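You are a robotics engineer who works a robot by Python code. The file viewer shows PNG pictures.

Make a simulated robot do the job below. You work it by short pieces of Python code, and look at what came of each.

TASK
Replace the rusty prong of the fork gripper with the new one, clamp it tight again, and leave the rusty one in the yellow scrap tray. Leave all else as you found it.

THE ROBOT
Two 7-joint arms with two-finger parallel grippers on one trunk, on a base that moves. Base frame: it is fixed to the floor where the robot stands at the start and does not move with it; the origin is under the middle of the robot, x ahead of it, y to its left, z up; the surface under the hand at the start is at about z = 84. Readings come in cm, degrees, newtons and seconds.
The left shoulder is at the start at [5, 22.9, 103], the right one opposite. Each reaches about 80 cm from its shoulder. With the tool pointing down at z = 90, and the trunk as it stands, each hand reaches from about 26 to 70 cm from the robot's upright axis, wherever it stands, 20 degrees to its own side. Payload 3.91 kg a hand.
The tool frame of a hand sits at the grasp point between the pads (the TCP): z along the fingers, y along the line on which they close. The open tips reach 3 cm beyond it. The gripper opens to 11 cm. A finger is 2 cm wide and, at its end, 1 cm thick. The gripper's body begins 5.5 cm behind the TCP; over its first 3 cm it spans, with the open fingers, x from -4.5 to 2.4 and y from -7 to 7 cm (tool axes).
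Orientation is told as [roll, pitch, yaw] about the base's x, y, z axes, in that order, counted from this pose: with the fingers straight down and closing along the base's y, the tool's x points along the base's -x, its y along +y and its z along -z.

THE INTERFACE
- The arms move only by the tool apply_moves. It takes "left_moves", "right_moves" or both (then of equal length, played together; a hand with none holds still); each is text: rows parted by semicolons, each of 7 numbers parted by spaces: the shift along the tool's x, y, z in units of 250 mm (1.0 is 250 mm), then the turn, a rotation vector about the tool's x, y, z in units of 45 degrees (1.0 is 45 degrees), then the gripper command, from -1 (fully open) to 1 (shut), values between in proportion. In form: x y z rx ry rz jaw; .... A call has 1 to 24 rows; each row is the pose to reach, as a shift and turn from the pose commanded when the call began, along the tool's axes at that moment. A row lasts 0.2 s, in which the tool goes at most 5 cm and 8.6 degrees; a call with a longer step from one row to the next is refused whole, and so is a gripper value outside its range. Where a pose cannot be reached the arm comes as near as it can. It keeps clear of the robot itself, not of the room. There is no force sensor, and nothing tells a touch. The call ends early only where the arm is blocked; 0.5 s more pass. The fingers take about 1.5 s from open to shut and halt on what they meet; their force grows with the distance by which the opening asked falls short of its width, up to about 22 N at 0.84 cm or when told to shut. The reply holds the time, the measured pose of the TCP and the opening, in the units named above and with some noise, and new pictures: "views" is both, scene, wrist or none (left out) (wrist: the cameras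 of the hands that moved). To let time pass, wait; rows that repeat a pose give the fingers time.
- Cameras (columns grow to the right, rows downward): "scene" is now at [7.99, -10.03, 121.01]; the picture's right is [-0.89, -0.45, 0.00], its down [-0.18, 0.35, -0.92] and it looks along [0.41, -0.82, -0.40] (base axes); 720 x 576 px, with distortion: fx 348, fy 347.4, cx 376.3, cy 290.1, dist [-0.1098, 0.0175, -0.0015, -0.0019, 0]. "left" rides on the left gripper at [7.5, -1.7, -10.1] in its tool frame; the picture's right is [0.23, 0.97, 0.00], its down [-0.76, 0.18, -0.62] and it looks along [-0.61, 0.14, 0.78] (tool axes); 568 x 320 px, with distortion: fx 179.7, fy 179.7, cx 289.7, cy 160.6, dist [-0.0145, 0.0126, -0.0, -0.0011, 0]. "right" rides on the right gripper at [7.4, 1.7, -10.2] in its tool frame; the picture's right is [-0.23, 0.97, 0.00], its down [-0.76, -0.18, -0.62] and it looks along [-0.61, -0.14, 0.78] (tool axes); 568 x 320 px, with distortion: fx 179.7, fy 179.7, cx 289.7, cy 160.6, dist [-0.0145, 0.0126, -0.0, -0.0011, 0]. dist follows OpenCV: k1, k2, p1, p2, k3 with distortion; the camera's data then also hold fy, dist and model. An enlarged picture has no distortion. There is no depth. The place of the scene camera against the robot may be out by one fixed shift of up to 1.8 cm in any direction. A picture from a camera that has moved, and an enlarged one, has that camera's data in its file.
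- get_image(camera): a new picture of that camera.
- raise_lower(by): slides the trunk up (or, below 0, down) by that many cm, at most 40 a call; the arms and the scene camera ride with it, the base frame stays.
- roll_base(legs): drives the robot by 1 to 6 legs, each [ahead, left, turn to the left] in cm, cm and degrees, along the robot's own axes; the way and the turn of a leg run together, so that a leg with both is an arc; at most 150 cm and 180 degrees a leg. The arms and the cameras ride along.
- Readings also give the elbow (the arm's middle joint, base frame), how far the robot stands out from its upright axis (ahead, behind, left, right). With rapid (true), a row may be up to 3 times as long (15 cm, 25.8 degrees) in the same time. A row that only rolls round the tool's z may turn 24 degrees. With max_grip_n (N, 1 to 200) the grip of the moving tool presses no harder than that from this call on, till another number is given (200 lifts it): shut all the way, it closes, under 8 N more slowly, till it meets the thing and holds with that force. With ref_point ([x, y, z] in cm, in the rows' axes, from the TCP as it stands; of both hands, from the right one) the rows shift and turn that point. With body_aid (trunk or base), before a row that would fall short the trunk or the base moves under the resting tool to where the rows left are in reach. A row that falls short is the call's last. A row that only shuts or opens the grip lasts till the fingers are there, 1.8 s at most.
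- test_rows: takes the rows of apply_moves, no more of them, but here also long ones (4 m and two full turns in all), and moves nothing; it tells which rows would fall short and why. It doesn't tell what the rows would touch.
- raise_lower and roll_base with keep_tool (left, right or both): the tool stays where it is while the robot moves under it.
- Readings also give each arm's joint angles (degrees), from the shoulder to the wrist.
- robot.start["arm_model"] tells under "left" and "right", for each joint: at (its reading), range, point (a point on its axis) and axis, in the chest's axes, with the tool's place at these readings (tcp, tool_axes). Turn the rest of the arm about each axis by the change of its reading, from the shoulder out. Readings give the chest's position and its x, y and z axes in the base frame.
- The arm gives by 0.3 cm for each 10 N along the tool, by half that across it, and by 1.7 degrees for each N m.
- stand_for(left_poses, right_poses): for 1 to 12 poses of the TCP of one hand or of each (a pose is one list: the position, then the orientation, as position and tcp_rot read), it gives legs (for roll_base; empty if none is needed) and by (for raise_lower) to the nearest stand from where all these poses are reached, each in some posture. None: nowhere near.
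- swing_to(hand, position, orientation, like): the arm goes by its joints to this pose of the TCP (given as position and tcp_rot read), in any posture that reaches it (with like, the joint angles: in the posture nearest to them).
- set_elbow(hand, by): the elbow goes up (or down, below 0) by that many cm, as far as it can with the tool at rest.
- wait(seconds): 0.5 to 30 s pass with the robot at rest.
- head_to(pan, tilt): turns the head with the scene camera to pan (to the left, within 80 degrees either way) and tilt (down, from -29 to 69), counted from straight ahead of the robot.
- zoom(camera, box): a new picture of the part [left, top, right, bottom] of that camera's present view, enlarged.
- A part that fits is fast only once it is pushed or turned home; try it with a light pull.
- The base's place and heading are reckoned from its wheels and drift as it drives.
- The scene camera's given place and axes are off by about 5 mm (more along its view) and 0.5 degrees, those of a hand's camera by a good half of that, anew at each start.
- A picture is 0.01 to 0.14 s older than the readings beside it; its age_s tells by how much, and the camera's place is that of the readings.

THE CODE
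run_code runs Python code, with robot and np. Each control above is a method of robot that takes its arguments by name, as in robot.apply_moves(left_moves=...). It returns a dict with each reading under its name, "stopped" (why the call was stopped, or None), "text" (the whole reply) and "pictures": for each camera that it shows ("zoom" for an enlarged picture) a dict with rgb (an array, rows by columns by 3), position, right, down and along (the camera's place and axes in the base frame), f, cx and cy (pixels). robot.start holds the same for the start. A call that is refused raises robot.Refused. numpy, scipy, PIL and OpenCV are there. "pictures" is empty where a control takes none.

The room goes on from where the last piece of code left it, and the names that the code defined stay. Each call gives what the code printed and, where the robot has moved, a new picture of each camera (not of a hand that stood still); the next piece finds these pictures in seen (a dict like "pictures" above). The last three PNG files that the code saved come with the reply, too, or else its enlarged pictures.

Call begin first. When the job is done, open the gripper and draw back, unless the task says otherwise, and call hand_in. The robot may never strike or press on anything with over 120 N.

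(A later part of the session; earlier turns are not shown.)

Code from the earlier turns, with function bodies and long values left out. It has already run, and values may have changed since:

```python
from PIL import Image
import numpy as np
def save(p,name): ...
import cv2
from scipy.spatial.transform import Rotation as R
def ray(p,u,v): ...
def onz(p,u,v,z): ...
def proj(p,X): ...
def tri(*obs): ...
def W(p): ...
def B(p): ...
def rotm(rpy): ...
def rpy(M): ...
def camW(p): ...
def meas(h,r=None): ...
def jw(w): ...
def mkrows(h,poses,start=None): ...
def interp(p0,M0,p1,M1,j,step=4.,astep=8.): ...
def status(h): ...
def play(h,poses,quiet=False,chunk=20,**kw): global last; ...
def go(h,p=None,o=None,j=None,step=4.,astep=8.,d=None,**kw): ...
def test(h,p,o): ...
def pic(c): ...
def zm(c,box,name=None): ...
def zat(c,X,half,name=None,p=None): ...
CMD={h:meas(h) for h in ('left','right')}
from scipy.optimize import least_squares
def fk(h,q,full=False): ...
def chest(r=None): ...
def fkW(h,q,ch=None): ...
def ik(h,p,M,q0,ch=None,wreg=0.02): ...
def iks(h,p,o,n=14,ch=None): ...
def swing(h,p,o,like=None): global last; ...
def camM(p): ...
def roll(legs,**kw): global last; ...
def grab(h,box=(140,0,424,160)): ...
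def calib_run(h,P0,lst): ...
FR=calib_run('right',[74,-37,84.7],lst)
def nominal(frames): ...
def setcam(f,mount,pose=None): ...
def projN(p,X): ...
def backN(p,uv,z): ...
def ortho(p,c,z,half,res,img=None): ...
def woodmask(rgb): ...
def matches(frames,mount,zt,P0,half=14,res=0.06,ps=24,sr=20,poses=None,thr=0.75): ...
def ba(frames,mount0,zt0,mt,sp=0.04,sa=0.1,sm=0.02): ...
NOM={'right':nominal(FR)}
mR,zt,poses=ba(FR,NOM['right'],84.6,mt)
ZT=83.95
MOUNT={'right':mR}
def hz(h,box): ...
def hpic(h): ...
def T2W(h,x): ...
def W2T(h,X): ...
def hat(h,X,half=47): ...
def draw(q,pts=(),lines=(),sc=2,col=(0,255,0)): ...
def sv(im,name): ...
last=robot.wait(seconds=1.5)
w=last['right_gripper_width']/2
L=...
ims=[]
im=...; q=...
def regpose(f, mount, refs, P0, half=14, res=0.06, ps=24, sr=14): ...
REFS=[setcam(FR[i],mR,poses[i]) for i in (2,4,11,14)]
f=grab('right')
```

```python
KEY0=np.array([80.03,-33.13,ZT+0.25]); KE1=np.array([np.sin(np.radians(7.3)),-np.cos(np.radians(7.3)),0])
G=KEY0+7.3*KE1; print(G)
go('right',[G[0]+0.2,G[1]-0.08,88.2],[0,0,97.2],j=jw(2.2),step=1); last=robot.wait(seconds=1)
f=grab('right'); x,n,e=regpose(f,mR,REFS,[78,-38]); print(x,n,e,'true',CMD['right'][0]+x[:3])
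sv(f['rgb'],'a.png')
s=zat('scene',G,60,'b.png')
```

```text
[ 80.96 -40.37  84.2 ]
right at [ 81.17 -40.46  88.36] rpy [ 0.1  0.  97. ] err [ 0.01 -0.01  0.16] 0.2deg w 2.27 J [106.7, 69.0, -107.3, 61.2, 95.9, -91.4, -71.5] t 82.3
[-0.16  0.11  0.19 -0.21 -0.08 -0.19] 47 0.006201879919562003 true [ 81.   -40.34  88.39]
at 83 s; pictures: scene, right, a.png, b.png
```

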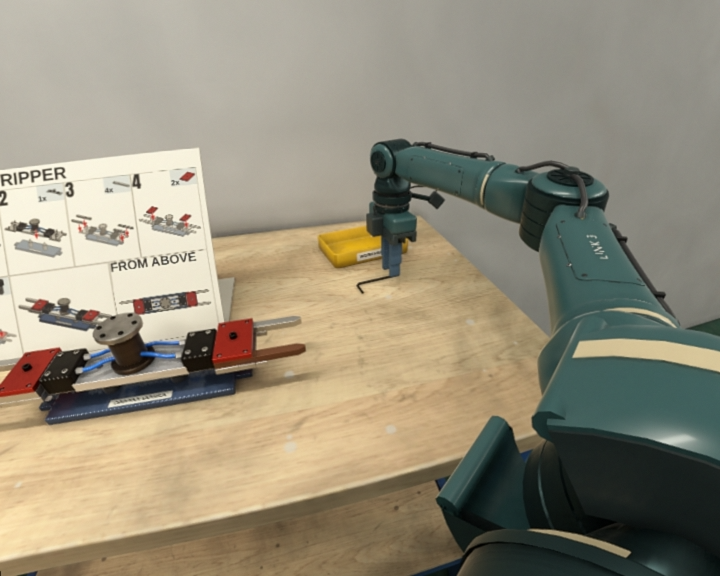

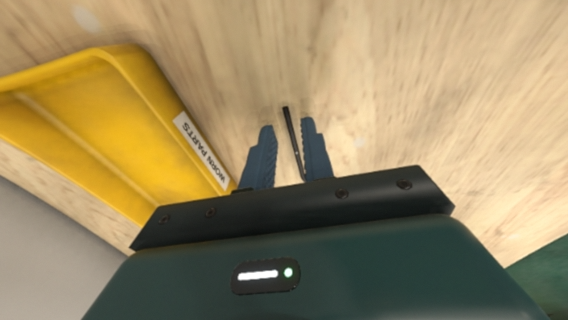

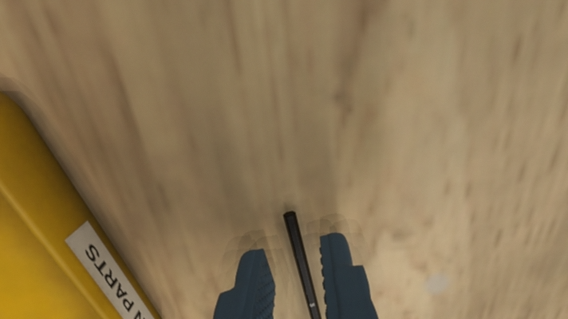

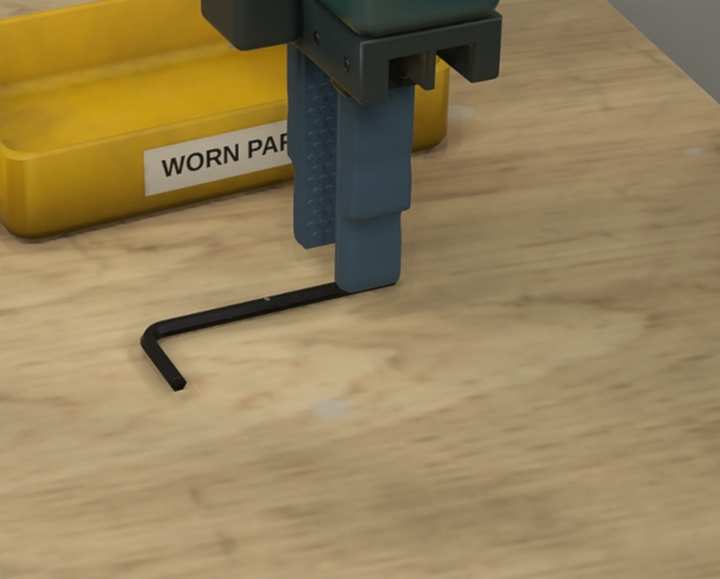

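```python
for z in (87.2,87.0,86.85,86.7):
    go('right',[*CMD['right'][0][:2],z],step=0.5,quiet=True)
    f=grab('right'); x,n,e=regpose(f,mR,REFS,[78,-38]); print(z,x,n,'true',CMD['right'][0]+x[:3],'read',meas('right')[0])
sv(f['rgb'],'a.png')
s=zat('scene',G,60,'b.png')
```

```text
87.2 [-0.08  0.07  0.15 -0.16 -0.18 -0.15] 39 true [ 81.08 -40.38  87.35] read [ 81.18 -40.31  87.18]
87.0 [-0.17  0.13  0.22 -0.28 -0.18 -0.13] 39 true [ 80.99 -40.32  87.22] read [ 81.09 -40.36  86.96]
86.85 [-0.13  0.1   0.31 -0.33 -0.07 -0.16] 34 true [ 81.03 -40.36  87.16] read [ 81.12 -40.32  87.04]
86.7 [-0.12  0.08  0.48 -0.04 -0.18 -0.22] 30 true [ 81.04 -40.37  87.18] read [ 81.12 -40.32  87.04]
at 85 s; pictures: scene, right, a.png, b.png
```

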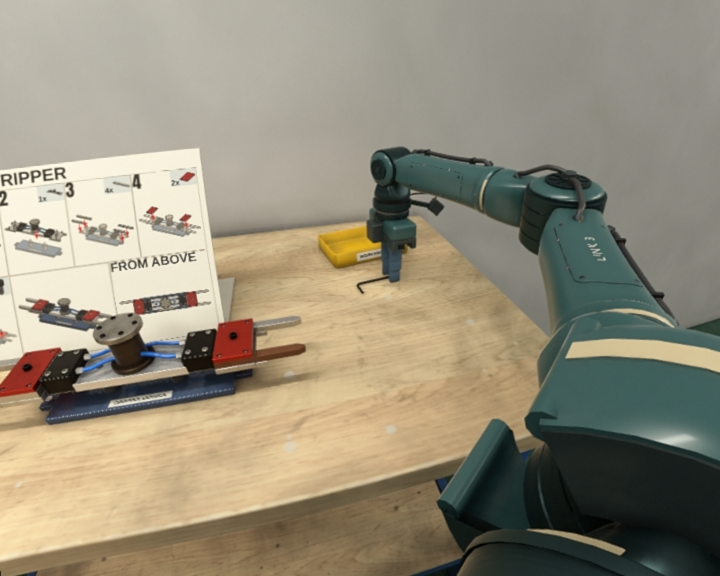

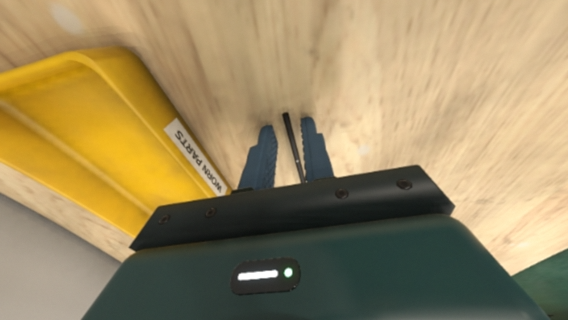

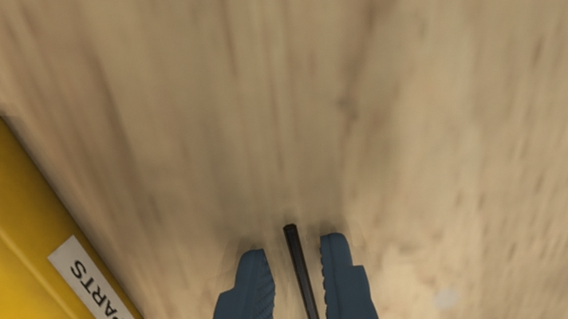

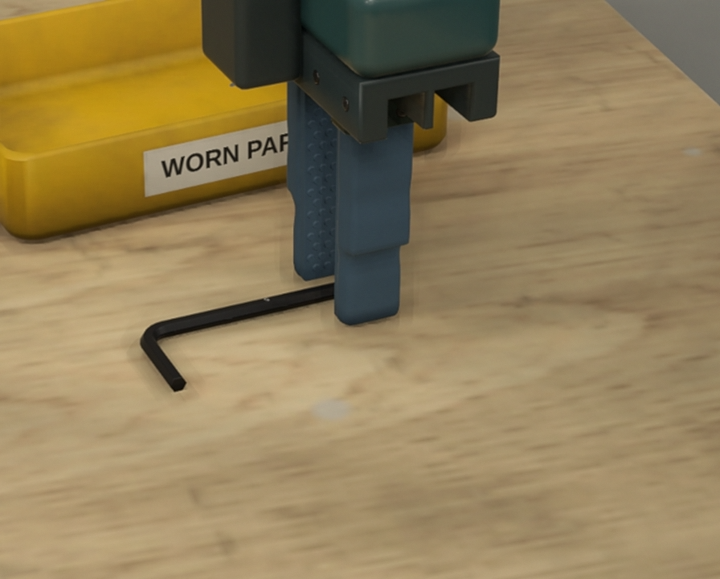

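```python
def grip(h,w=None,j=None,n=2,**kw):
    j=jw(w) if j is None else j
    p,M=CMD[h]; return play(h,[(p,M,j)]*n,**kw)
go('right',[*CMD['right'][0][:2],87.0],step=0.5,quiet=True)
grip('right',1.0)
grip('right',j=1,n=4)
KEYPOSE0=(CMD['right'][0].copy(),CMD['right'][1].copy())
go('right',d=[0,0,1.5],step=0.5)
s=zat('scene',G,60,'a.png')
go('right',d=[0,0,8],step=2)
s=zat('scene',G+[0,3,9.5],60,'b.png')
q=hz('right',[230,90,350,190]);save(q,'c.png')
```

```text
right at [ 81.12 -40.32  87.04] rpy [ 0.1  0.1 97.1] err [-0.04  0.13  0.04] 0.2deg w 1.04 J [108.7, 68.8, -112.4, 61.4, 98.1, -89.0, -71.6] t 86.7
right at [ 81.12 -40.32  87.05] rpy [ 0.1  0.1 97.1] err [-0.04  0.13  0.05] 0.2deg w 0.48 J [108.7, 68.8, -112.4, 61.4, 98.1, -89.0, -71.6] t 87.9
right at [ 81.19 -40.44  88.54] rpy [ 0.1  0.1 97.1] err [0.04 0.01 0.04] 0.2deg w 0.48 J [110.0, 68.4, -111.5, 60.6, 97.6, -91.1, -71.9] t 88.8
right at [ 81.16 -40.45  96.45] rpy [ 0.2  0.1 97.1] err [-0.   -0.   -0.05] 0.2deg w 0.48 J [116.8, 65.1, -107.2, 55.4, 94.9, -102.3, -73.7] t 90.1
at 90 s; pictures: scene, right, a.png, b.png, c.png
```

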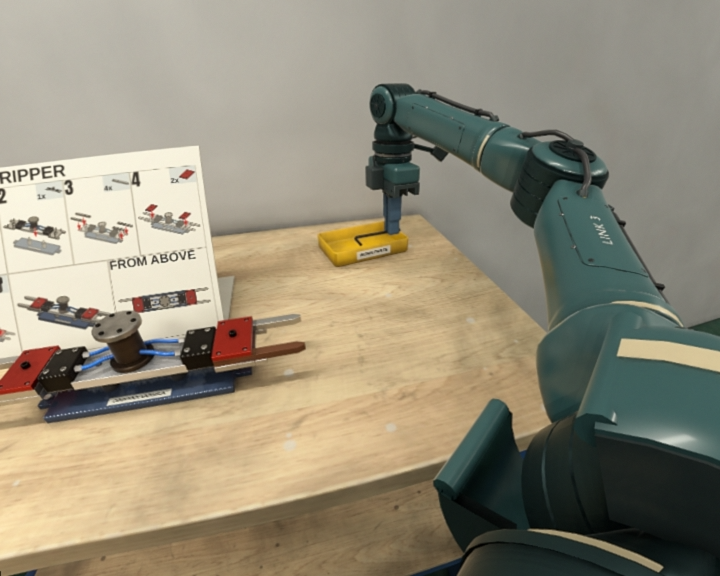

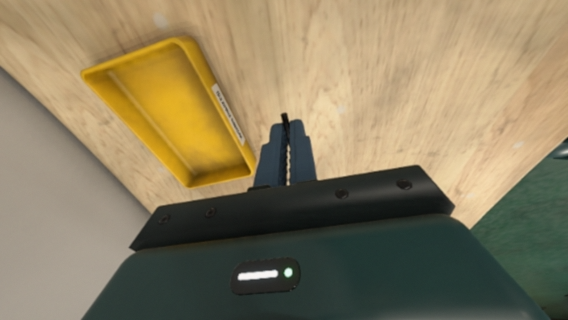

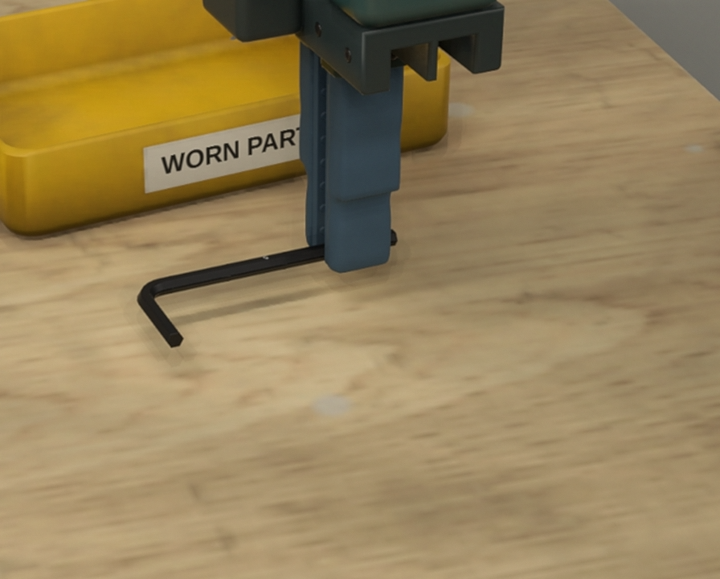

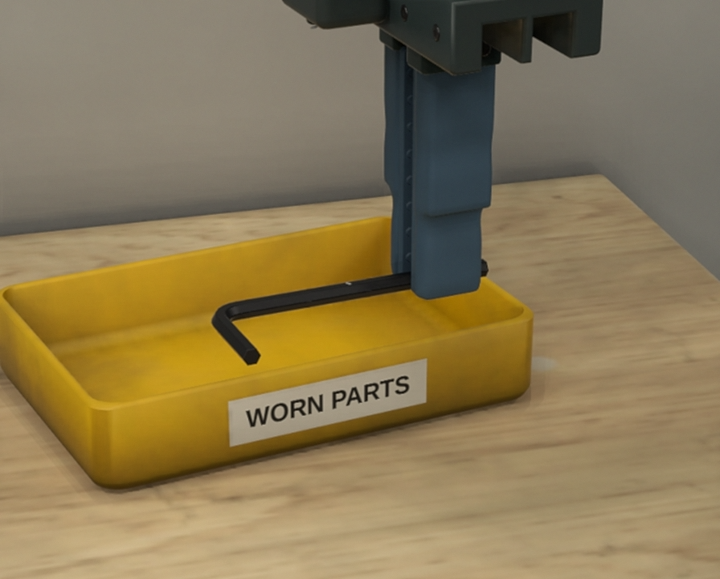

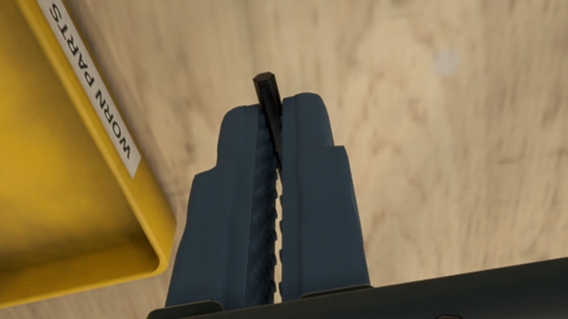

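```python
TRAYPIC=hpic('right')
go('right',[70,-30,105],step=3)
go('right',[63,-20,106],[0,0,110],step=3)
roll([[0,0,-34.3]])
c,A=chest()
d=A.T@(np.array([10.3,-8,c[2]])-c); print(d)
roll([[float(d[0]),float(d[1]),float(-np.degrees(np.arctan2(A[1,0],A[0,0])))]])
last=robot.head_to(pan=-3,tilt=32)
```

```text
right at [ 69.91 -29.95 105.11] rpy [ 0.1  0.1 97.1] err [-0.09  0.05  0.11] 0.2deg w 0.48 J [127.8, 64.9, -102.8, 83.5, 103.6, -113.2, -43.1] t 91.7
right at [ 63.1  -19.98 105.84] rpy [  0.1   0.  109.9] err [ 0.1   0.02 -0.16] 0.1deg w 0.48 J [128.3, 54.8, -101.7, 92.5, 113.2, -108.8, -36.3] t 93.1
stopped None chest [  9.86 -19.09 102.8 ] 0.11328724422014451 [49.5, 29.5, 56.6, 53.7]
left at [ 44.99  12.33 107.91] rpy [ 0.1 -0.1  0.2] err [ 0.34  0.14 -0.09] 0.4deg w 11.0 J [142.2, 63.8, -106.7, 107.1, 121.1, -112.3, 46.3] t 95.2
right at [ 53.47 -49.7  105.92] rpy [ 0.1 -0.1 75.7] err [ 0.17  0.02 -0.08] 0.2deg w 0.48 J [128.3, 54.8, -101.7, 92.5, 113.2, -108.8, -36.4] t 95.2
[ 0.46 11.09  0.  ]
stopped None chest [ 10.36  -8.3  102.94] 0.10240070691029449 [49.5, 29.5, 56.6, 53.7]
left at [ 45.26  23.1  107.91] rpy [ 0.1 -0.1  0.2] err [ 0.1   0.12 -0.09] 0.4deg w 11.0 J [142.2, 63.9, -106.7, 107.1, 121.1, -112.3, 46.3] t 97.1
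right at [ 53.73 -38.95 105.99] rpy [ 0.1 -0.1 75.7] err [-0.06 -0.01 -0.01] 0.2deg w 0.48 J [128.3, 54.9, -101.7, 92.5, 113.2, -108.8, -36.4] t 97.1
at 99 s; pictures: scene, right, left
```

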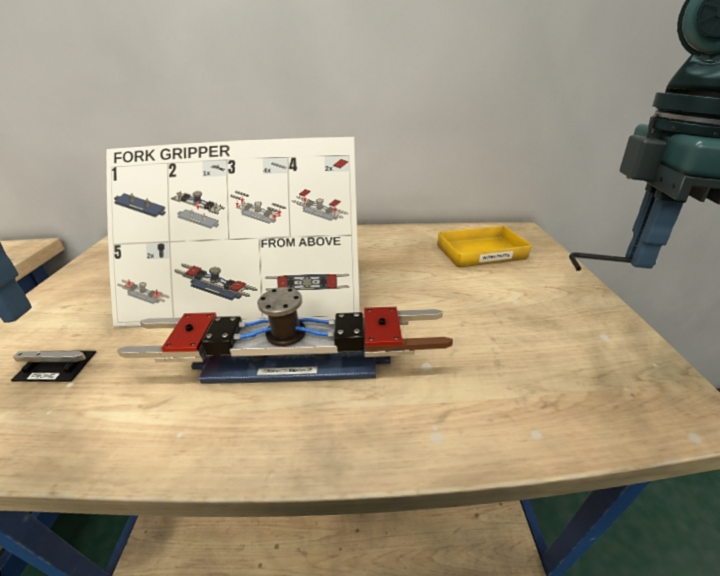

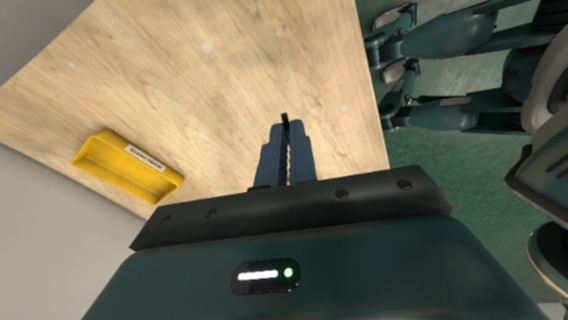

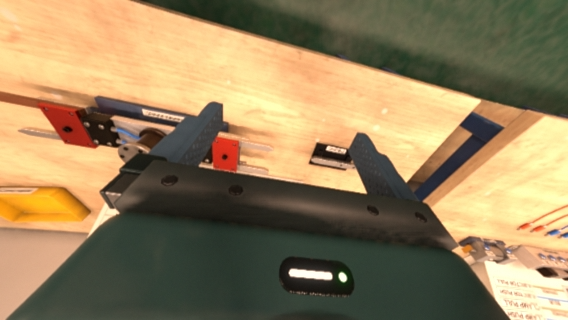

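```python
swing('left',[52,27,102],[0,0,0],like=last['left_joint angles'])
lst=[(17,0,0,0),(12,0,0,0),(11,0,0,-45),(12,0,0,-90),(13,15,0,-90),(14,0,-22,-90),(12,0,0,-140),(14,0,-20,-140),(14,-20,0,-100),(14,0,15,-50),(14,0,-22,0),(12,0,0,45),(12,0,0,90),(14,-18,0,60),(14,18,0,20),(11,0,0,0)]
FL=calib_run('left',[52,28,ZT],lst)
go('left',[52,28,102],[0,0,0])
NOM['left']=nominal(FL); print(NOM['left'])
mt=matches(FL,NOM['left'],ZT,[52,28]); print(len(mt))
mL,ztl,posesL=ba(FL,NOM['left'],ZT,mt,sm=0.05,sp=0.07)
mt=matches(FL,mL,ztl,[52,28],sr=6,poses=posesL); print(len(mt))
mL,ztl,posesL=ba(FL,NOM['left'],ZT,mt,sp=0.07); print(mL,ztl)
Image.fromarray(np.vstack([np.hstack([f['rgb'][::2,::2] for f in FL[i:i+4]]) for i in range(0,len(FL)//4*4,4)])).save('a.png')
```

```text
left at [ 51.93  26.9  102.02] rpy [-0.2  0.2 -0.2] err [-0.07 -0.1   0.02] 0.3deg w 11.0 J [137.8, 62.7, -118.1, 98.7, 112.8, -102.1, 32.9] t 99.7
[-0.02 -0.04  0.04] 0.22 [137.1, 64.4, -118.4, 99.3, 111.1, -101.5, 31.8]
[-0.14  0.12 -0.01] 0.22 [132.3, 67.7, -119.6, 103.8, 106.9, -96.2, 32.7]
[-0.02 -0.01  0.02] 0.22 [130.7, 67.9, -119.4, 104.2, 106.1, -95.1, -12.1]
[-0.05  0.09  0.03] 0.24 [129.3, 67.8, -115.9, 103.4, 106.3, -97.5, -56.7]
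[-0.09  0.13  0.03] 0.27 [130.4, 57.6, -118.0, 108.3, 101.1, -101.2, -45.4]
[-0.12  0.01  0.05] 0.20 [137.6, 88.9, -111.8, 128.7, 92.7, -92.6, -50.1]
[-0.05  0.02  0.01] 0.30 [129.4, 67.6, -116.2, 103.3, 106.4, -97.5, -106.9]
[-0.09  0.02  0.07] 0.27 [136.0, 86.8, -110.6, 126.4, 94.0, -93.3, -100.6]
[-0.12  0.19  0.02] 0.31 [129.9, 75.4, -116.5, 90.1, 119.2, -97.1, -83.2]
[-0.04 -0.    0.09] 0.43 [128.6, 51.2, -125.4, 81.1, 119.3, -104.3, -26.5]
[-0.05  0.21  0.01] 0.27 [145.6, 88.5, -120.5, 128.4, 92.4, -92.0, 39.7]
[ 0.02 -0.03  0.11] 0.44 [135.7, 66.2, -124.5, 103.3, 108.5, -94.5, 77.4]
[0.02 0.09 0.  ] 0.25 [135.6, 66.4, -124.4, 103.4, 108.4, -94.4, 122.3]
[ 0.05  0.07 -0.04] 0.40 [131.7, 74.8, -118.3, 91.6, 118.3, -96.4, 78.2]
[-0.14 -0.07  0.12] 0.23 [133.1, 53.6, -120.8, 108.6, 102.2, -101.2, 66.7]
[ 0.24 -0.   -0.04] 0.20 [129.2, 67.9, -117.6, 104.1, 105.7, -95.6, 33.3]
left at [ 52.05  28.   102.1 ] rpy [-0.  -0.1 -0.1] err [ 0.05 -0.    0.1 ] 0.1deg w 11.0 J [134.9, 64.2, -114.2, 98.0, 110.7, -104.1, 32.1] t 131.6
(array([  7.51,  -1.74, -10.19]), array([[ 0.23, -0.76, -0.61],
       [ 0.97,  0.18,  0.14],
       [ 0.  , -0.62,  0.78]]))
4122
dmount [-0.51 -0.    0.12 -0.2  -0.1   0.4   0.03] sd [0.07 0.04 0.24 0.05 0.05 0.17 0.08] median res 0.07342997298049742 pose sd [0.06 0.05 0.05 0.03 0.05 0.1 ]
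4110
dmount [-0.66  0.05  0.64 -0.21 -0.12  0.5   0.05] sd [0.07 0.03 0.23 0.03 0.03 0.12 0.08] median res 0.1478298155517841 pose sd [0.06 0.05 0.07 0.06 0.07 0.12]
(array([ 6.86, -1.69, -9.55]), array([[ 0.22, -0.76, -0.61],
       [ 0.98,  0.17,  0.14],
       [-0.  , -0.63,  0.78]])) 83.99569192777057
at 132 s; pictures: scene, left, a.png
```

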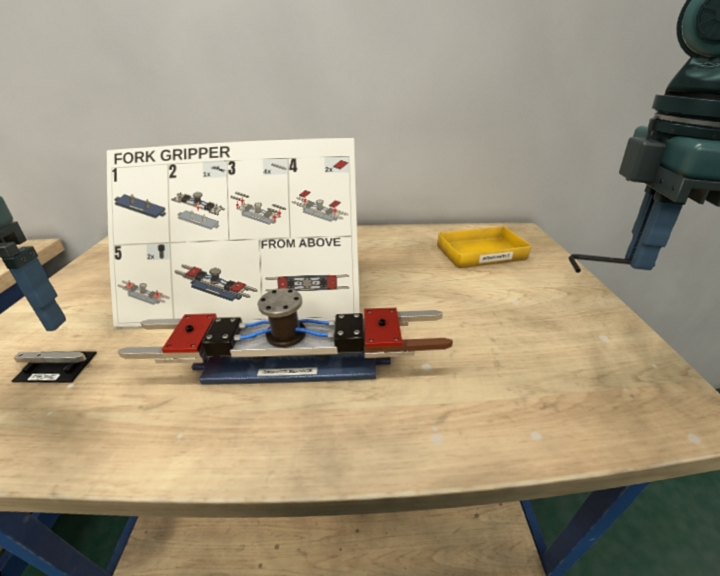

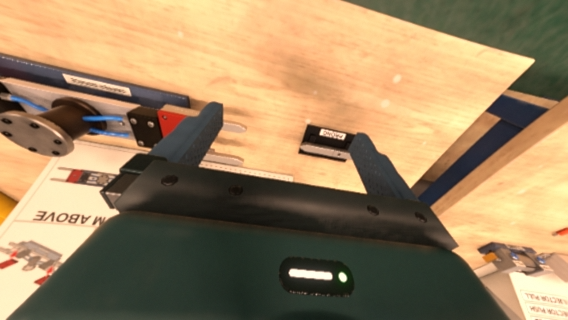

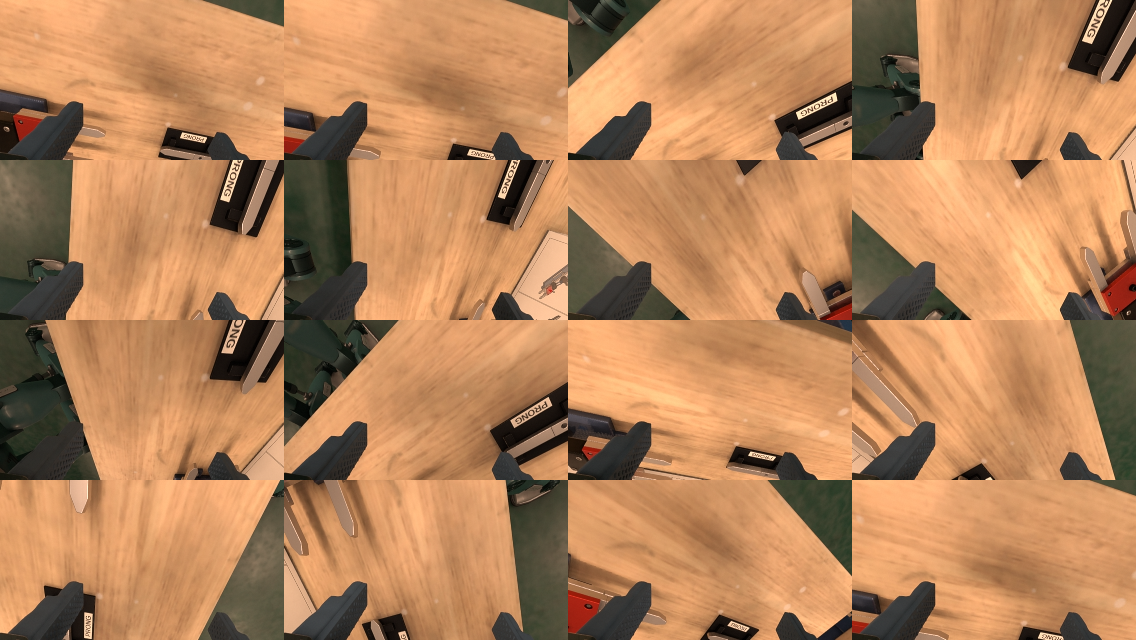

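```python
def ba(frames,mount0,zt0,mt,sp=0.06,sa=0.1,sm=0.4,szt=1.):
    n=len(frames); I=mt[:,0].astype(int);J=mt[:,1].astype(int)
    def unpack(x):
        mount=(mount0[0]+x[:3],R.from_rotvec(x[3:6],degrees=True).as_matrix()@mount0[1])
        poses=[(f['cmd'][0]+x[7+6*i:10+6*i],R.from_rotvec(x[10+6*i:13+6*i],degrees=True).as_matrix()@f['cmd'][1]) for i,f in enumerate(frames)]
        return mount,zt0+x[6],poses
    def f(x):
        mount,zt,poses=unpack(x); A=np.zeros((len(mt),3));E=np.zeros((len(mt),2))
        qs=[setcam(frames[i],mount,poses[i]) for i in range(n)]
        for i in range(n): A[I==i]=backN(qs[i],mt[I==i,2:4],zt)
        for i in range(n): E[J==i]=projN(qs[i],A[J==i])-mt[J==i,4:6]
        e=E.ravel()/sm
        e=np.sign(e)*np.sqrt(np.log1p(e*e))*0.5
        return np.r_[e,x[:3]/0.4,x[3:6]/0.5,x[6]/szt,(x[7:].reshape(n,6)/np.array([sp]*3+[sa]*3)).ravel()]
    s=least_squares(f,np.zeros(7+6*n),max_nfev=40)
    cov=np.linalg.inv(s.jac.T@s.jac)
    print('dmount',s.x[:7],'sd',np.sqrt(np.diag(cov))[:7],'median res',np.median(np.abs(s.fun[:2*len(mt)])),'pose sd',s.x[7:].reshape(n,6).std(0))
    return unpack(s.x)
mtL=mt
mL,ztl,posesL=ba(FL,NOM['left'],84.,mtL); print(mL[0],ztl)
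mtR=matches(FR,mR,83.95,[74,-37],sr=6,poses=poses)
mR2,ztr,poses2=ba(FR,NOM['right'],84.,mtR); print(mR2[0],ztr)
MOUNT['left']=mL
def fingers(h,w=None):
    w=(last[h+'_gripper_width'] if w is None else w)/2
    return [T2W(h,[[1,s*w,-2],[1,s*w,3],[-1,s*w,3],[-1,s*w,-2]]) for s in (1,-1)]+[T2W(h,[[1,s*w,3],[1,s*(w+1),3]]) for s in (1,-1)]
q=hz('left',[195,70,385,177]); a=draw(q,lines=fingers('left'))
grip('left',2.0,n=4)
q=hz('left',[240,95,335,149]); b=draw(q,lines=fingers('left'))
sv(np.vstack([a,b]),'a.png')
```

```text
dmount [-0.41 -0.02 -0.18 -0.2  -0.11  0.48 -0.03] sd [0.06 0.03 0.21 0.03 0.04 0.13 0.07] median res 0.13647080625427832 pose sd [0.06 0.05 0.05 0.05 0.06 0.11]
[  7.1   -1.76 -10.37] 83.97319305854519
dmount [ 0.    0.09 -0.15  0.06 -0.09 -0.09 -0.06] sd [0.06 0.03 0.19 0.04 0.04 0.14 0.08] median res 0.08810086176581412 pose sd [0.05 0.04 0.05 0.09 0.1  0.09]
[  7.37   1.8  -10.37] 83.94039633921652
left at [ 52.08  27.99 102.08] rpy [ 0.1  0.  -0.1] err [ 0.08 -0.01  0.08] 0.1deg w 1.96 J [134.8, 64.2, -114.1, 97.9, 110.7, -104.1, 32.1] t 133.5
at 134 s; pictures: scene, left, a.png
```

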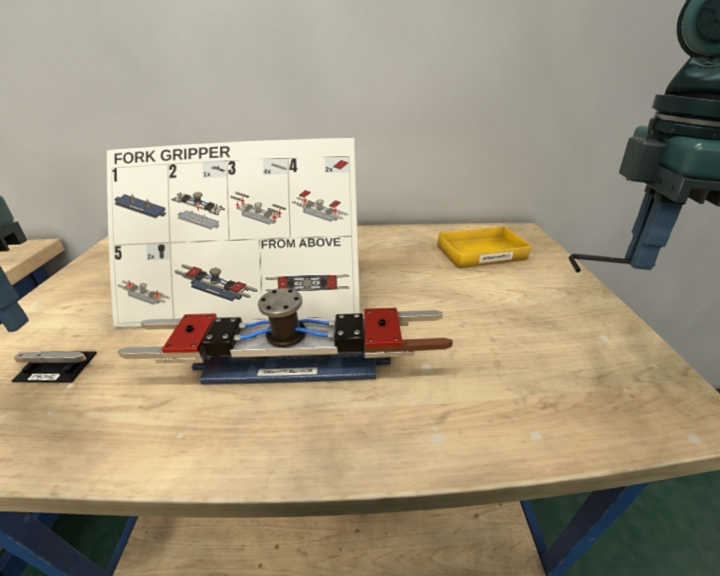

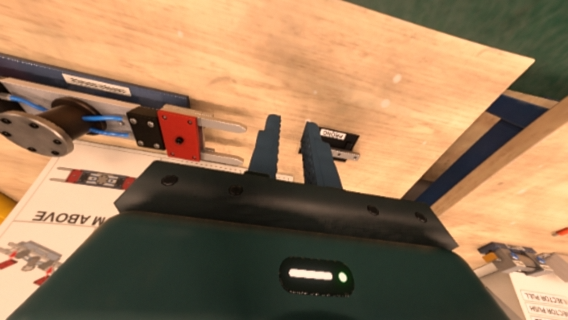

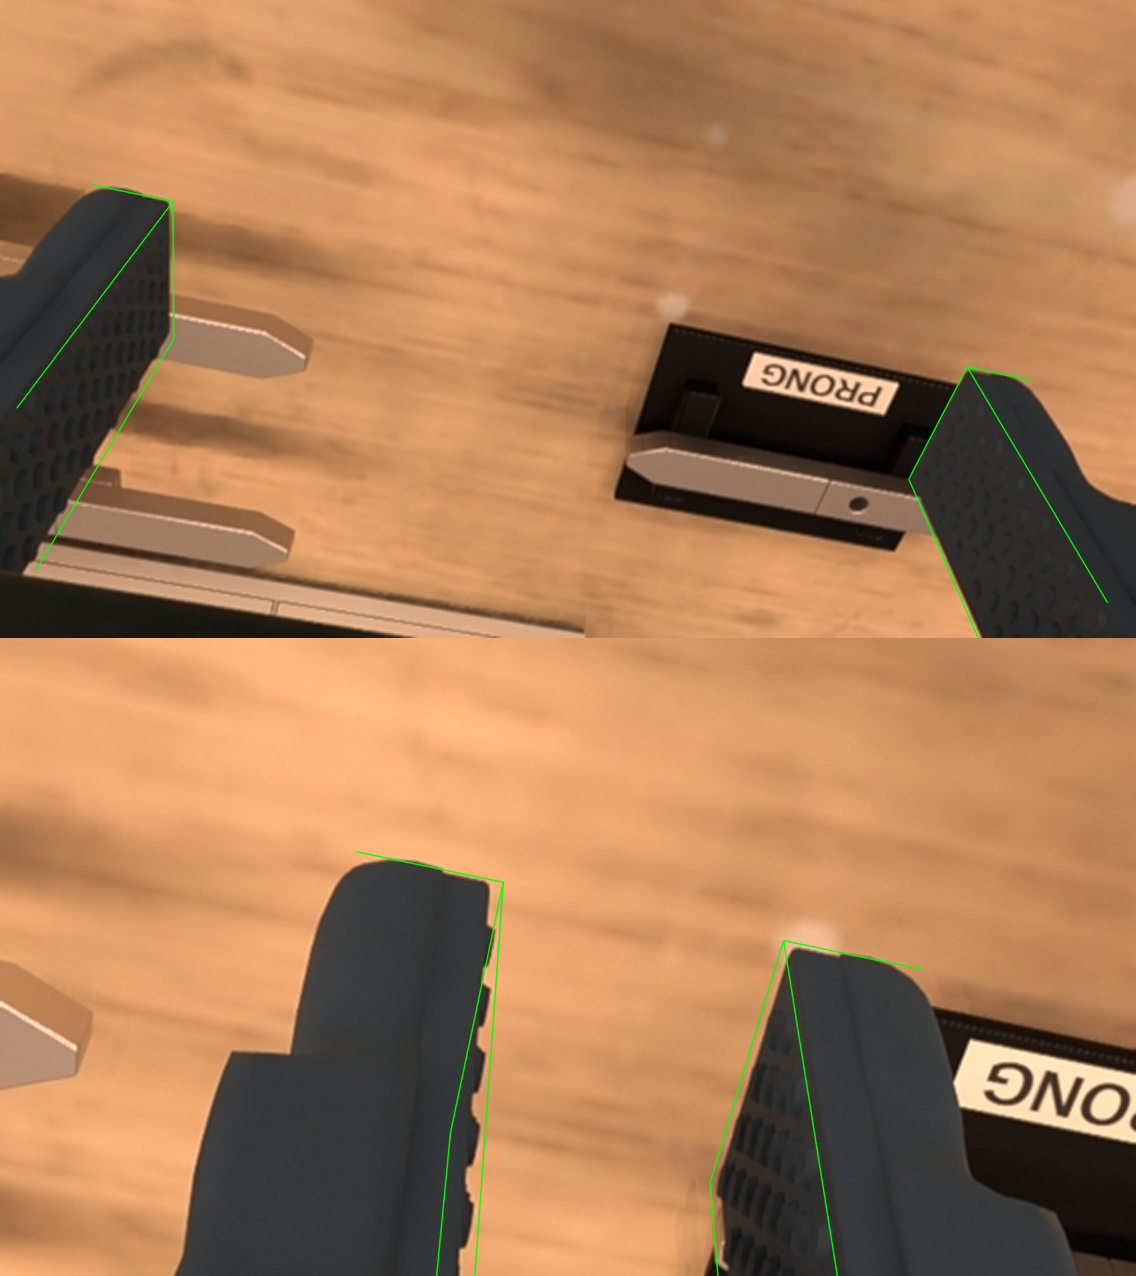

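```python
MOUNT['right']=mR2; ZT=83.97
go('left',[55,10,105],j=jw(5))
go('left',[61,-11,103])
V=[]
SC=np.array([61.5,-12,90.3])
for p,yaw in [([62,-12,97],0),([61,-13,97],-90),([60,-12,97],-180)]:
    go('left',p,[0,0,yaw]); robot.wait(seconds=0.5)
    V.append(hat('left',SC,70))
sv(np.vstack([draw(q,[SC]) for q in V]),'a.png')
```

```text
left at [ 54.97  10.01 105.15] rpy [ 0.1  0.  -0.1] err [-0.03  0.01  0.15] 0.1deg w 4.97 J [132.1, 37.1, -109.9, 91.9, 122.7, -96.4, 50.6] t 135.0
left at [ 60.63 -10.87 102.81] rpy [ 0.2  0.  -0. ] err [-0.37  0.13 -0.19] 0.2deg w 4.97 J [121.0, -0.4, -105.9, 57.6, 124.3, -94.4, 54.8] t 136.6
left at [ 61.85 -11.79  96.7 ] rpy [ 0.1  0.  -0. ] err [-0.15  0.21 -0.3 ] 0.1deg w 4.97 J [115.7, -1.7, -109.0, 59.0, 121.9, -87.9, 55.5] t 137.4
left at [ 61.04 -12.94  96.93] rpy [ -0.2  -0.3 -89.9] err [ 0.04  0.06 -0.07] 0.4deg w 4.97 J [111.1, -1.5, -98.9, 59.2, 113.0, -92.9, -30.5] t 140.6
left at [ 60.04 -12.02  97.11] rpy [  0.1  -0.1 179.9] err [ 0.04 -0.02  0.11] 0.2deg w 4.97 J [107.4, 2.0, -91.5, 64.7, 106.2, -96.6, -116.9] t 143.9
at 144 s; pictures: scene, left, a.png
```

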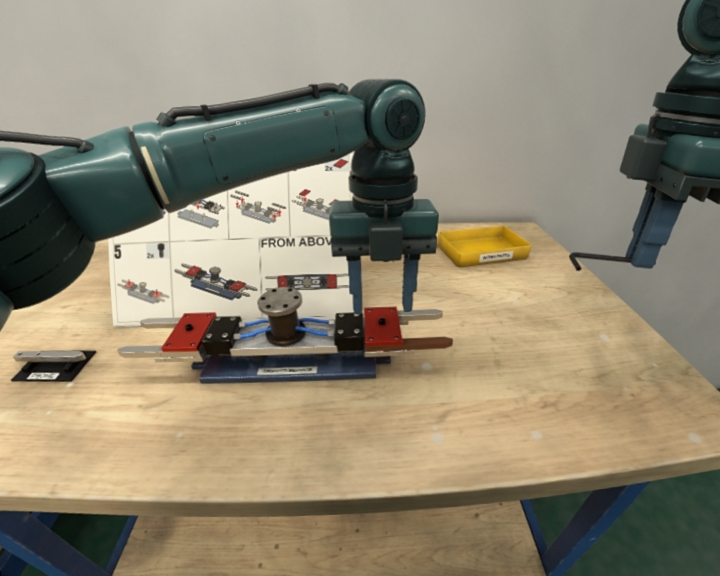

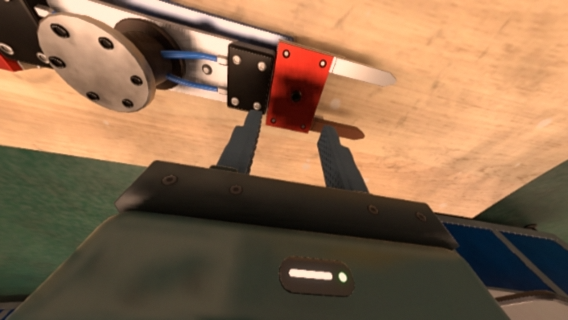

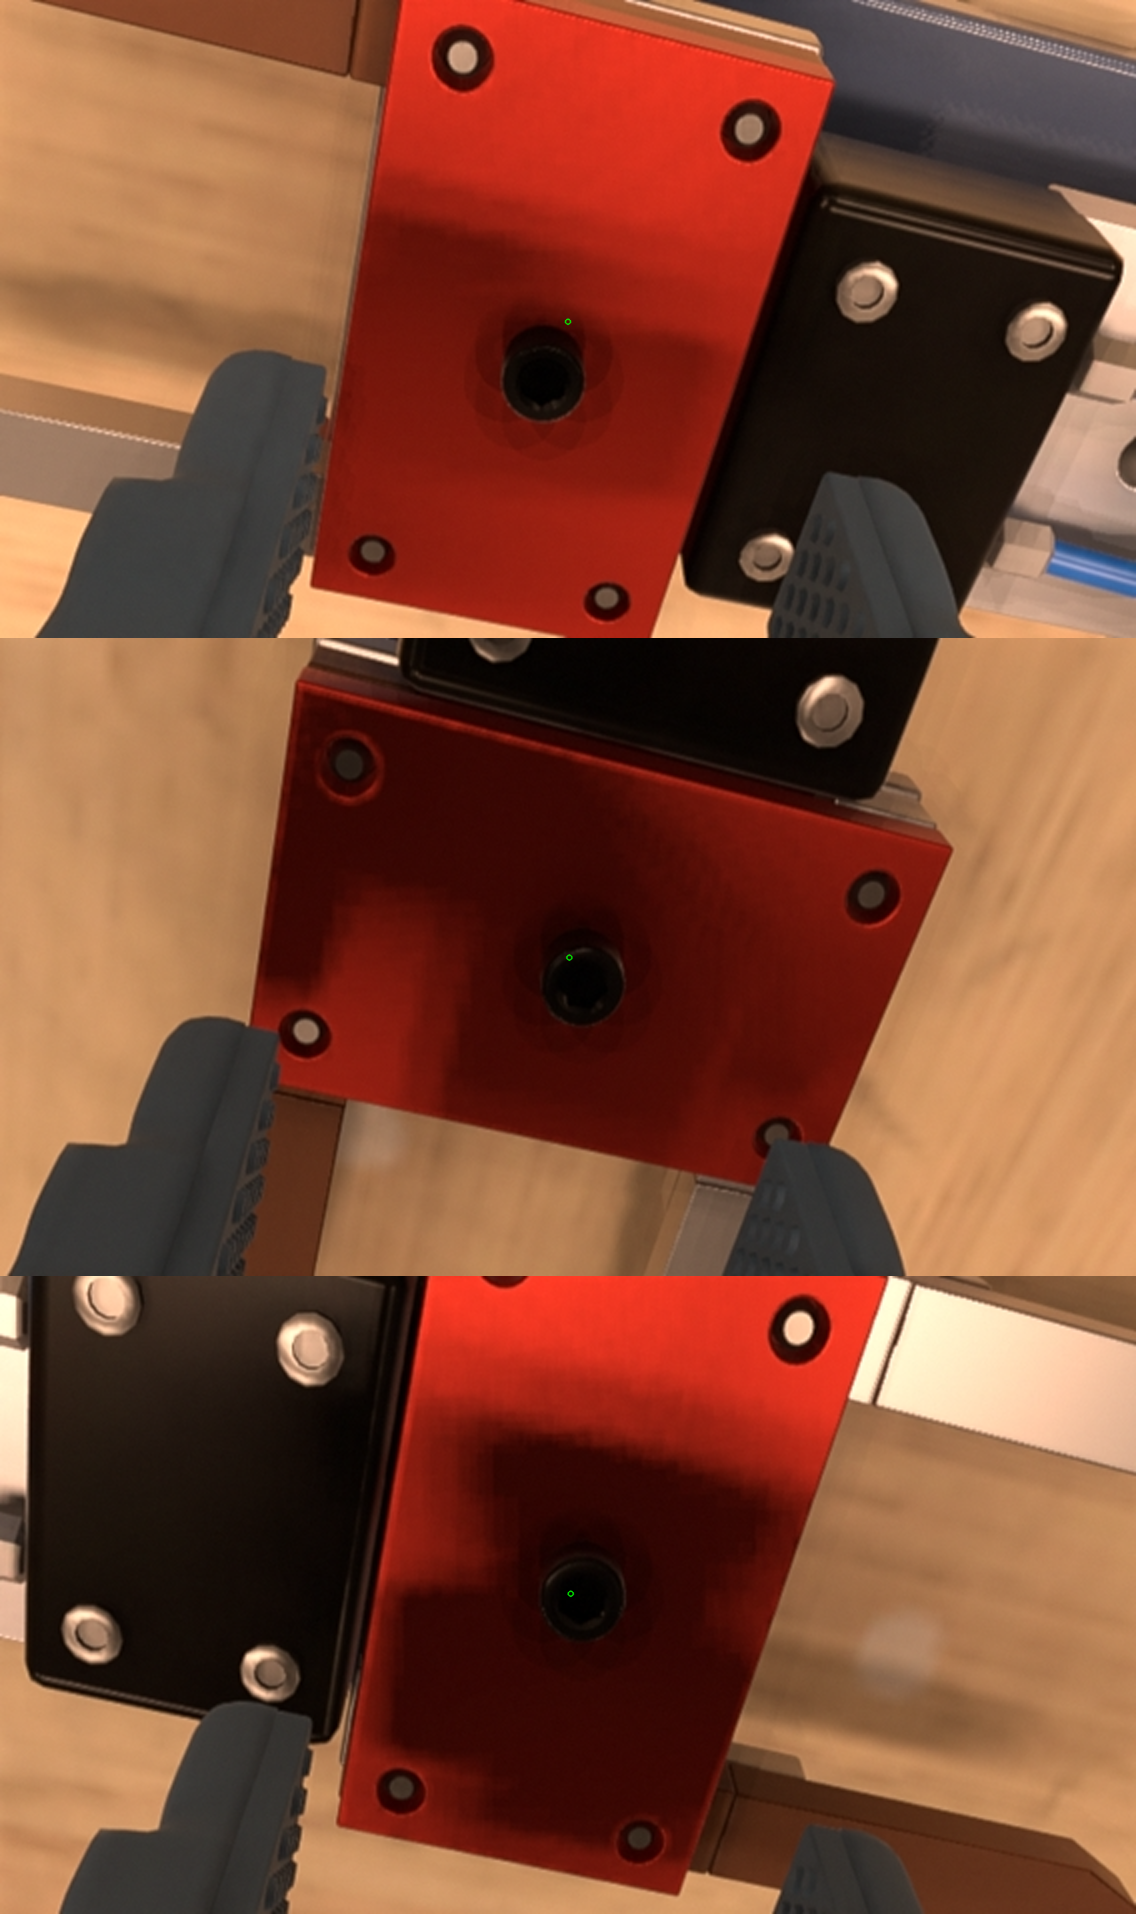

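```python
def o2(q,U,Vv,sc=2): return (q,(U+.5)/sc-.5,(Vv+.5)/sc-.5)
obs=dict(no={0:(462,57),1:(306,393),2:(639,563)},ni={0:(749,129),1:(349,126),2:(401,512)},fo={0:(372,551),1:(777,498),2:(799,52)},fi={0:(606,597),1:(871,256)},sc={0:(543,381),1:(582,347),2:(583,323)},cni={0:(833,82),1:(298,43),2:(338,550)})
PT={}
for k,o in obs.items():
    PT[k],e=tri(*[o2(V[i],*uv) for i,uv in o.items()]); print(k,PT[k],e)
zp=PT['cni'][2]
for i,uv in [(0,(311,586)),(1,(952,211)),(2,(679,619))]: print(onz(*o2(V[i],*uv),zp))
def bright(im,g=0.45,gain=1.): return (255*np.clip(gain*im/255.,0,1)**g).astype(np.uint8)
def avgz(h,box,n=6):
    qs=[hz(h,box) if h!='scene' else zm(h,box) for i in range(n)]; q=dict(qs[0]); q['rgb']=np.mean([x['rgb'] for x in qs],0).astype(np.float32); return q
u,v=proj(hpic('left'),PT['sc']); q=avgz('left',[u-24,v-14,u+24,v+14])
ims=[bright(ortho(x,PT['sc'],PT['sc'][2],0.9,0.004)[0],0.6,4) for x in V+[q]]
s=pic('scene'); u,v=proj(s,PT['sc']); qs_=avgz('scene',[u-30,v-24,u+30,v+24]); sv(bright(qs_['rgb'],0.6,2),'b.png')
sv(np.hstack(ims),'a.png')
```

```text
no [ 58.68 -13.65  90.47] [0.205, 0.163, 0.048]
ni [ 58.72 -10.47  90.5 ] [0.169, 0.158, 0.013]
fo [ 64.8 -13.7  90.6] [0.228, 0.176, 0.06]
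fi [ 64.87 -10.55  90.53] [0.194, 0.194]
sc [ 61.76 -12.09  91.16] [0.201, 0.177, 0.028]
cni [58.05 -9.75 90.57] [0.154, 0.147, 0.015]
[ 65.74 -14.57  90.57]
[65.38 -9.75 90.57]
[ 58.02 -14.33  90.57]
at 144 s; pictures: b.png, a.png
```

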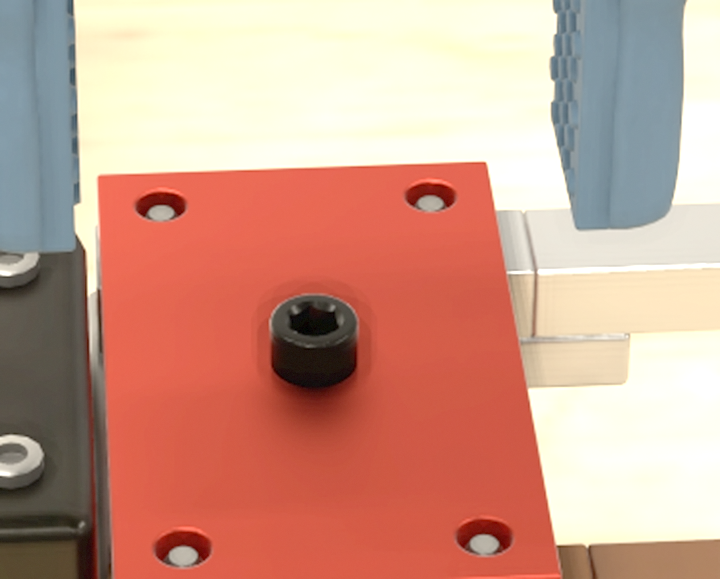

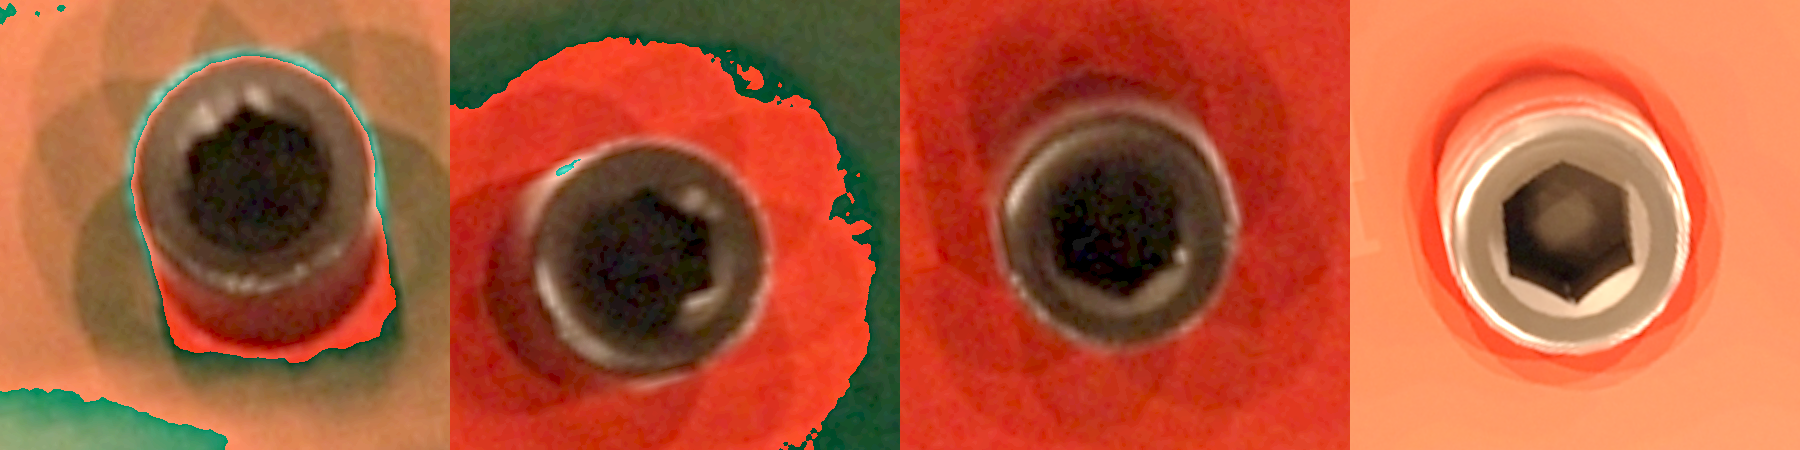

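```python
def bright(im,g=0.45,gain=1.): return (255*np.clip(gain*np.asarray(im,np.float32)/255.,0,1)**g).astype(np.uint8)
SCREW0=dict(q=q,scene=qs_)
l=hpic('left'); s=pic('scene')
print('flange',tri((l,95,62),(s,279,300)))
go('left',[60,-12,104],quiet=True)
go('left',o=[0,0,-90],astep=22,quiet=True); go('left',o=[0,0,-15],astep=22,quiet=True)
go('left',[50,6,110])
def Rh(al):
    a=np.radians(al); return np.array([[np.sin(a),-np.cos(a),0],[0,0,-1],[np.cos(a),np.sin(a),0]]).T
KR=np.array([-7.3,0,2.78])
KC=np.array([51,-10,103.])
for al in (60,75,90):
    print(al,KC-Rh(al)@KR); iks('right',KC-Rh(al)@KR,Rh(al))
```

```text
flange (array([62.02,  1.79, 94.12]), [0.172, 0.172])
left at [ 49.93   6.34 109.77] rpy [  0.   -0.1 -15.1] err [-0.07  0.34 -0.23] 0.1deg w 4.97 J [137.1, 34.6, -103.9, 95.3, 129.3, -100.5, 44.4] t 149.8
60 [ 55.93 -16.06 103.  ]
[  44.   50.  -34.  126. -102.   29.   88.] elbow [ 30.98 -54.16  89.  ] margin 18.0
[ 91.  64. -91. 126.  -3.  -2.   3.] elbow [ 30.72 -58.15 103.06] margin 18.0
[ 71.  63. -68. 126.  74.  -9. -78.] elbow [ 30.77 -57.76  98.4 ] margin 18.0
[ 44.  50. -35. 126.  78. -29. -92.] elbow [ 30.97 -54.21  89.08] margin 18.0
[  30.   19.   -8.  126.   71.  -62. -105.] elbow [ 31.62 -40.94  78.24] margin 18.0
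[ 85.  64. -83. 126.  49.  -4. -50.] elbow [ 30.73 -58.12 101.61] margin 18.0
75 [ 57.33 -14.57 103.  ]
[ 53.  48. -42. 113. -61.  34.  49.] elbow [ 33.76 -53.11  90.83] margin 31.0
[ 68.  55. -62. 113. -39.  25.  34.] elbow [ 33.62 -55.43  96.36] margin 31.0
[ 78.  57. -75. 113. -22.  21.  19.] elbow [ 33.58 -56.09  99.5 ] margin 31.0
[  51.   46.  -39.  113.  116.  -36. -129.] elbow [ 33.79 -52.46  89.75] margin 31.0
[  36.   18.   -9.  113.   90.  -67. -120.] elbow [ 34.43 -40.13  80.02] margin 31.0
[ 120.   52. -127.  113. -130.  -28.  139.] elbow [ 33.59 -54.59 111.97] margin 20.0
[ 39.  29. -18. 113. -83.  56.  59.] elbow [ 34.17 -45.4   82.63] margin 31.0
90 [ 58.3  -12.78 103.  ]
[ 59.  39. -45.  98. -45.  51.  33.] elbow [ 37.33 -49.72  91.09] margin 46.0
[ 69.  45. -61.  98. -29.  45.  22.] elbow [ 37.28 -51.91  95.49] margin 46.0
[ 81.  48. -77.  98. -13.  41.  10.] elbow [ 37.25 -52.98  99.72] margin 46.0
[  43.   12.  -10.   98.  101.  -79. -131.] elbow [ 37.55 -37.28  81.96] margin 35.0
[ 120.   41. -132.   98. -138.  -49.  149.] elbow [ 37.23 -50.2  114.  ] margin 15.0
[ 45.  21. -19.  98. -71.  70.  47.] elbow [ 37.48 -41.65  83.71] margin 44.0
at 150 s; pictures: scene, left
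```

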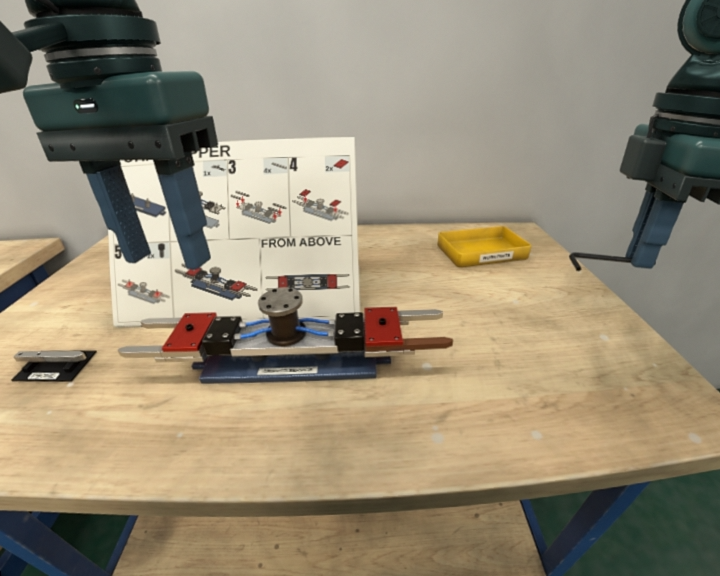

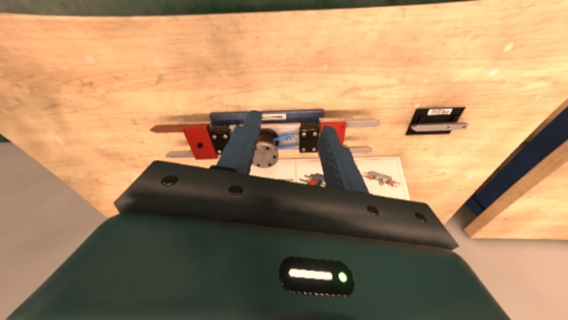

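```python
def simpath(h,q1,n=8,pt=None):
    q0=np.array(last[h+'_joint angles'])
    for t in np.linspace(0,1,n+1):
        p,M,pts=fkW(h,q0+(np.array(q1)-q0)*t); print('%.2f'%t,'tcp',p,'z',M[:,2],'elb',pts[3],'wr',pts[5],'' if pt is None else p+M@pt)
P1=np.array([57.3,-20,107]); q1,e=ik('right',P1,Rh(75),np.array([100,57,-102,113,10,22,-12.]),wreg=0.0); print(q1,e)
simpath('right',q1,pt=KR)
```

```text
[ 105.49   64.86 -100.99  110.81    6.16   29.56    1.15] 2.948566285040607e-14
0.00 tcp [ 53.86 -38.93 105.96] z [-0.  0. -1.] elb [ 30.93 -55.35 114.57] wr [ 53.89 -38.95 124.96] [ 55.66 -31.86 103.18]
0.12 tcp [ 60.27 -38.76 104.56] z [ 0.32  0.01 -0.95] elb [ 31.06 -55.76 113.48] wr [ 54.23 -38.9  122.57] [ 63.56 -31.9  102.78]
0.25 tcp [ 65.91 -38.41 105.09] z [ 0.61  0.02 -0.8 ] elb [ 31.11 -56.17 112.4 ] wr [ 54.41 -38.84 120.2 ] [ 69.74 -31.62 104.7 ]
0.38 tcp [ 69.97 -37.18 107.05] z [ 0.82  0.08 -0.57] elb [ 31.09 -56.56 111.33] wr [ 54.43 -38.77 117.87] [ 73.34 -30.2  108.03]
0.50 tcp [ 71.87 -34.66 109.55] z [ 0.92  0.21 -0.32] elb [ 30.99 -56.94 110.3 ] wr [ 54.31 -38.7  115.57] [ 73.87 -27.36 111.49]
0.62 tcp [ 71.33 -30.96 111.54] z [ 0.91  0.4  -0.09] elb [ 30.83 -57.31 109.28] wr [ 54.03 -38.62 113.33] [ 71.3  -23.47 113.78]
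0.75 tcp [ 68.41 -26.65 112.08] z [0.78 0.63 0.05] elb [ 30.6  -57.67 108.31] wr [ 53.62 -38.54 111.16] [ 66.06 -19.43 113.92]
0.88 tcp [ 63.51 -22.65 110.58] z [0.55 0.83 0.08] elb [ 30.3  -58.01 107.37] wr [ 53.07 -38.45 109.05] [ 58.94 -16.38 111.55]
1.00 tcp [ 57.3 -20.  107. ] z [ 0.26  0.97 -0.  ] elb [ 29.94 -58.34 106.47] wr [ 52.39 -38.36 107.02] [ 50.97 -15.43 107.  ]
at 150 s; pictures: none, as the robot has not moved
```

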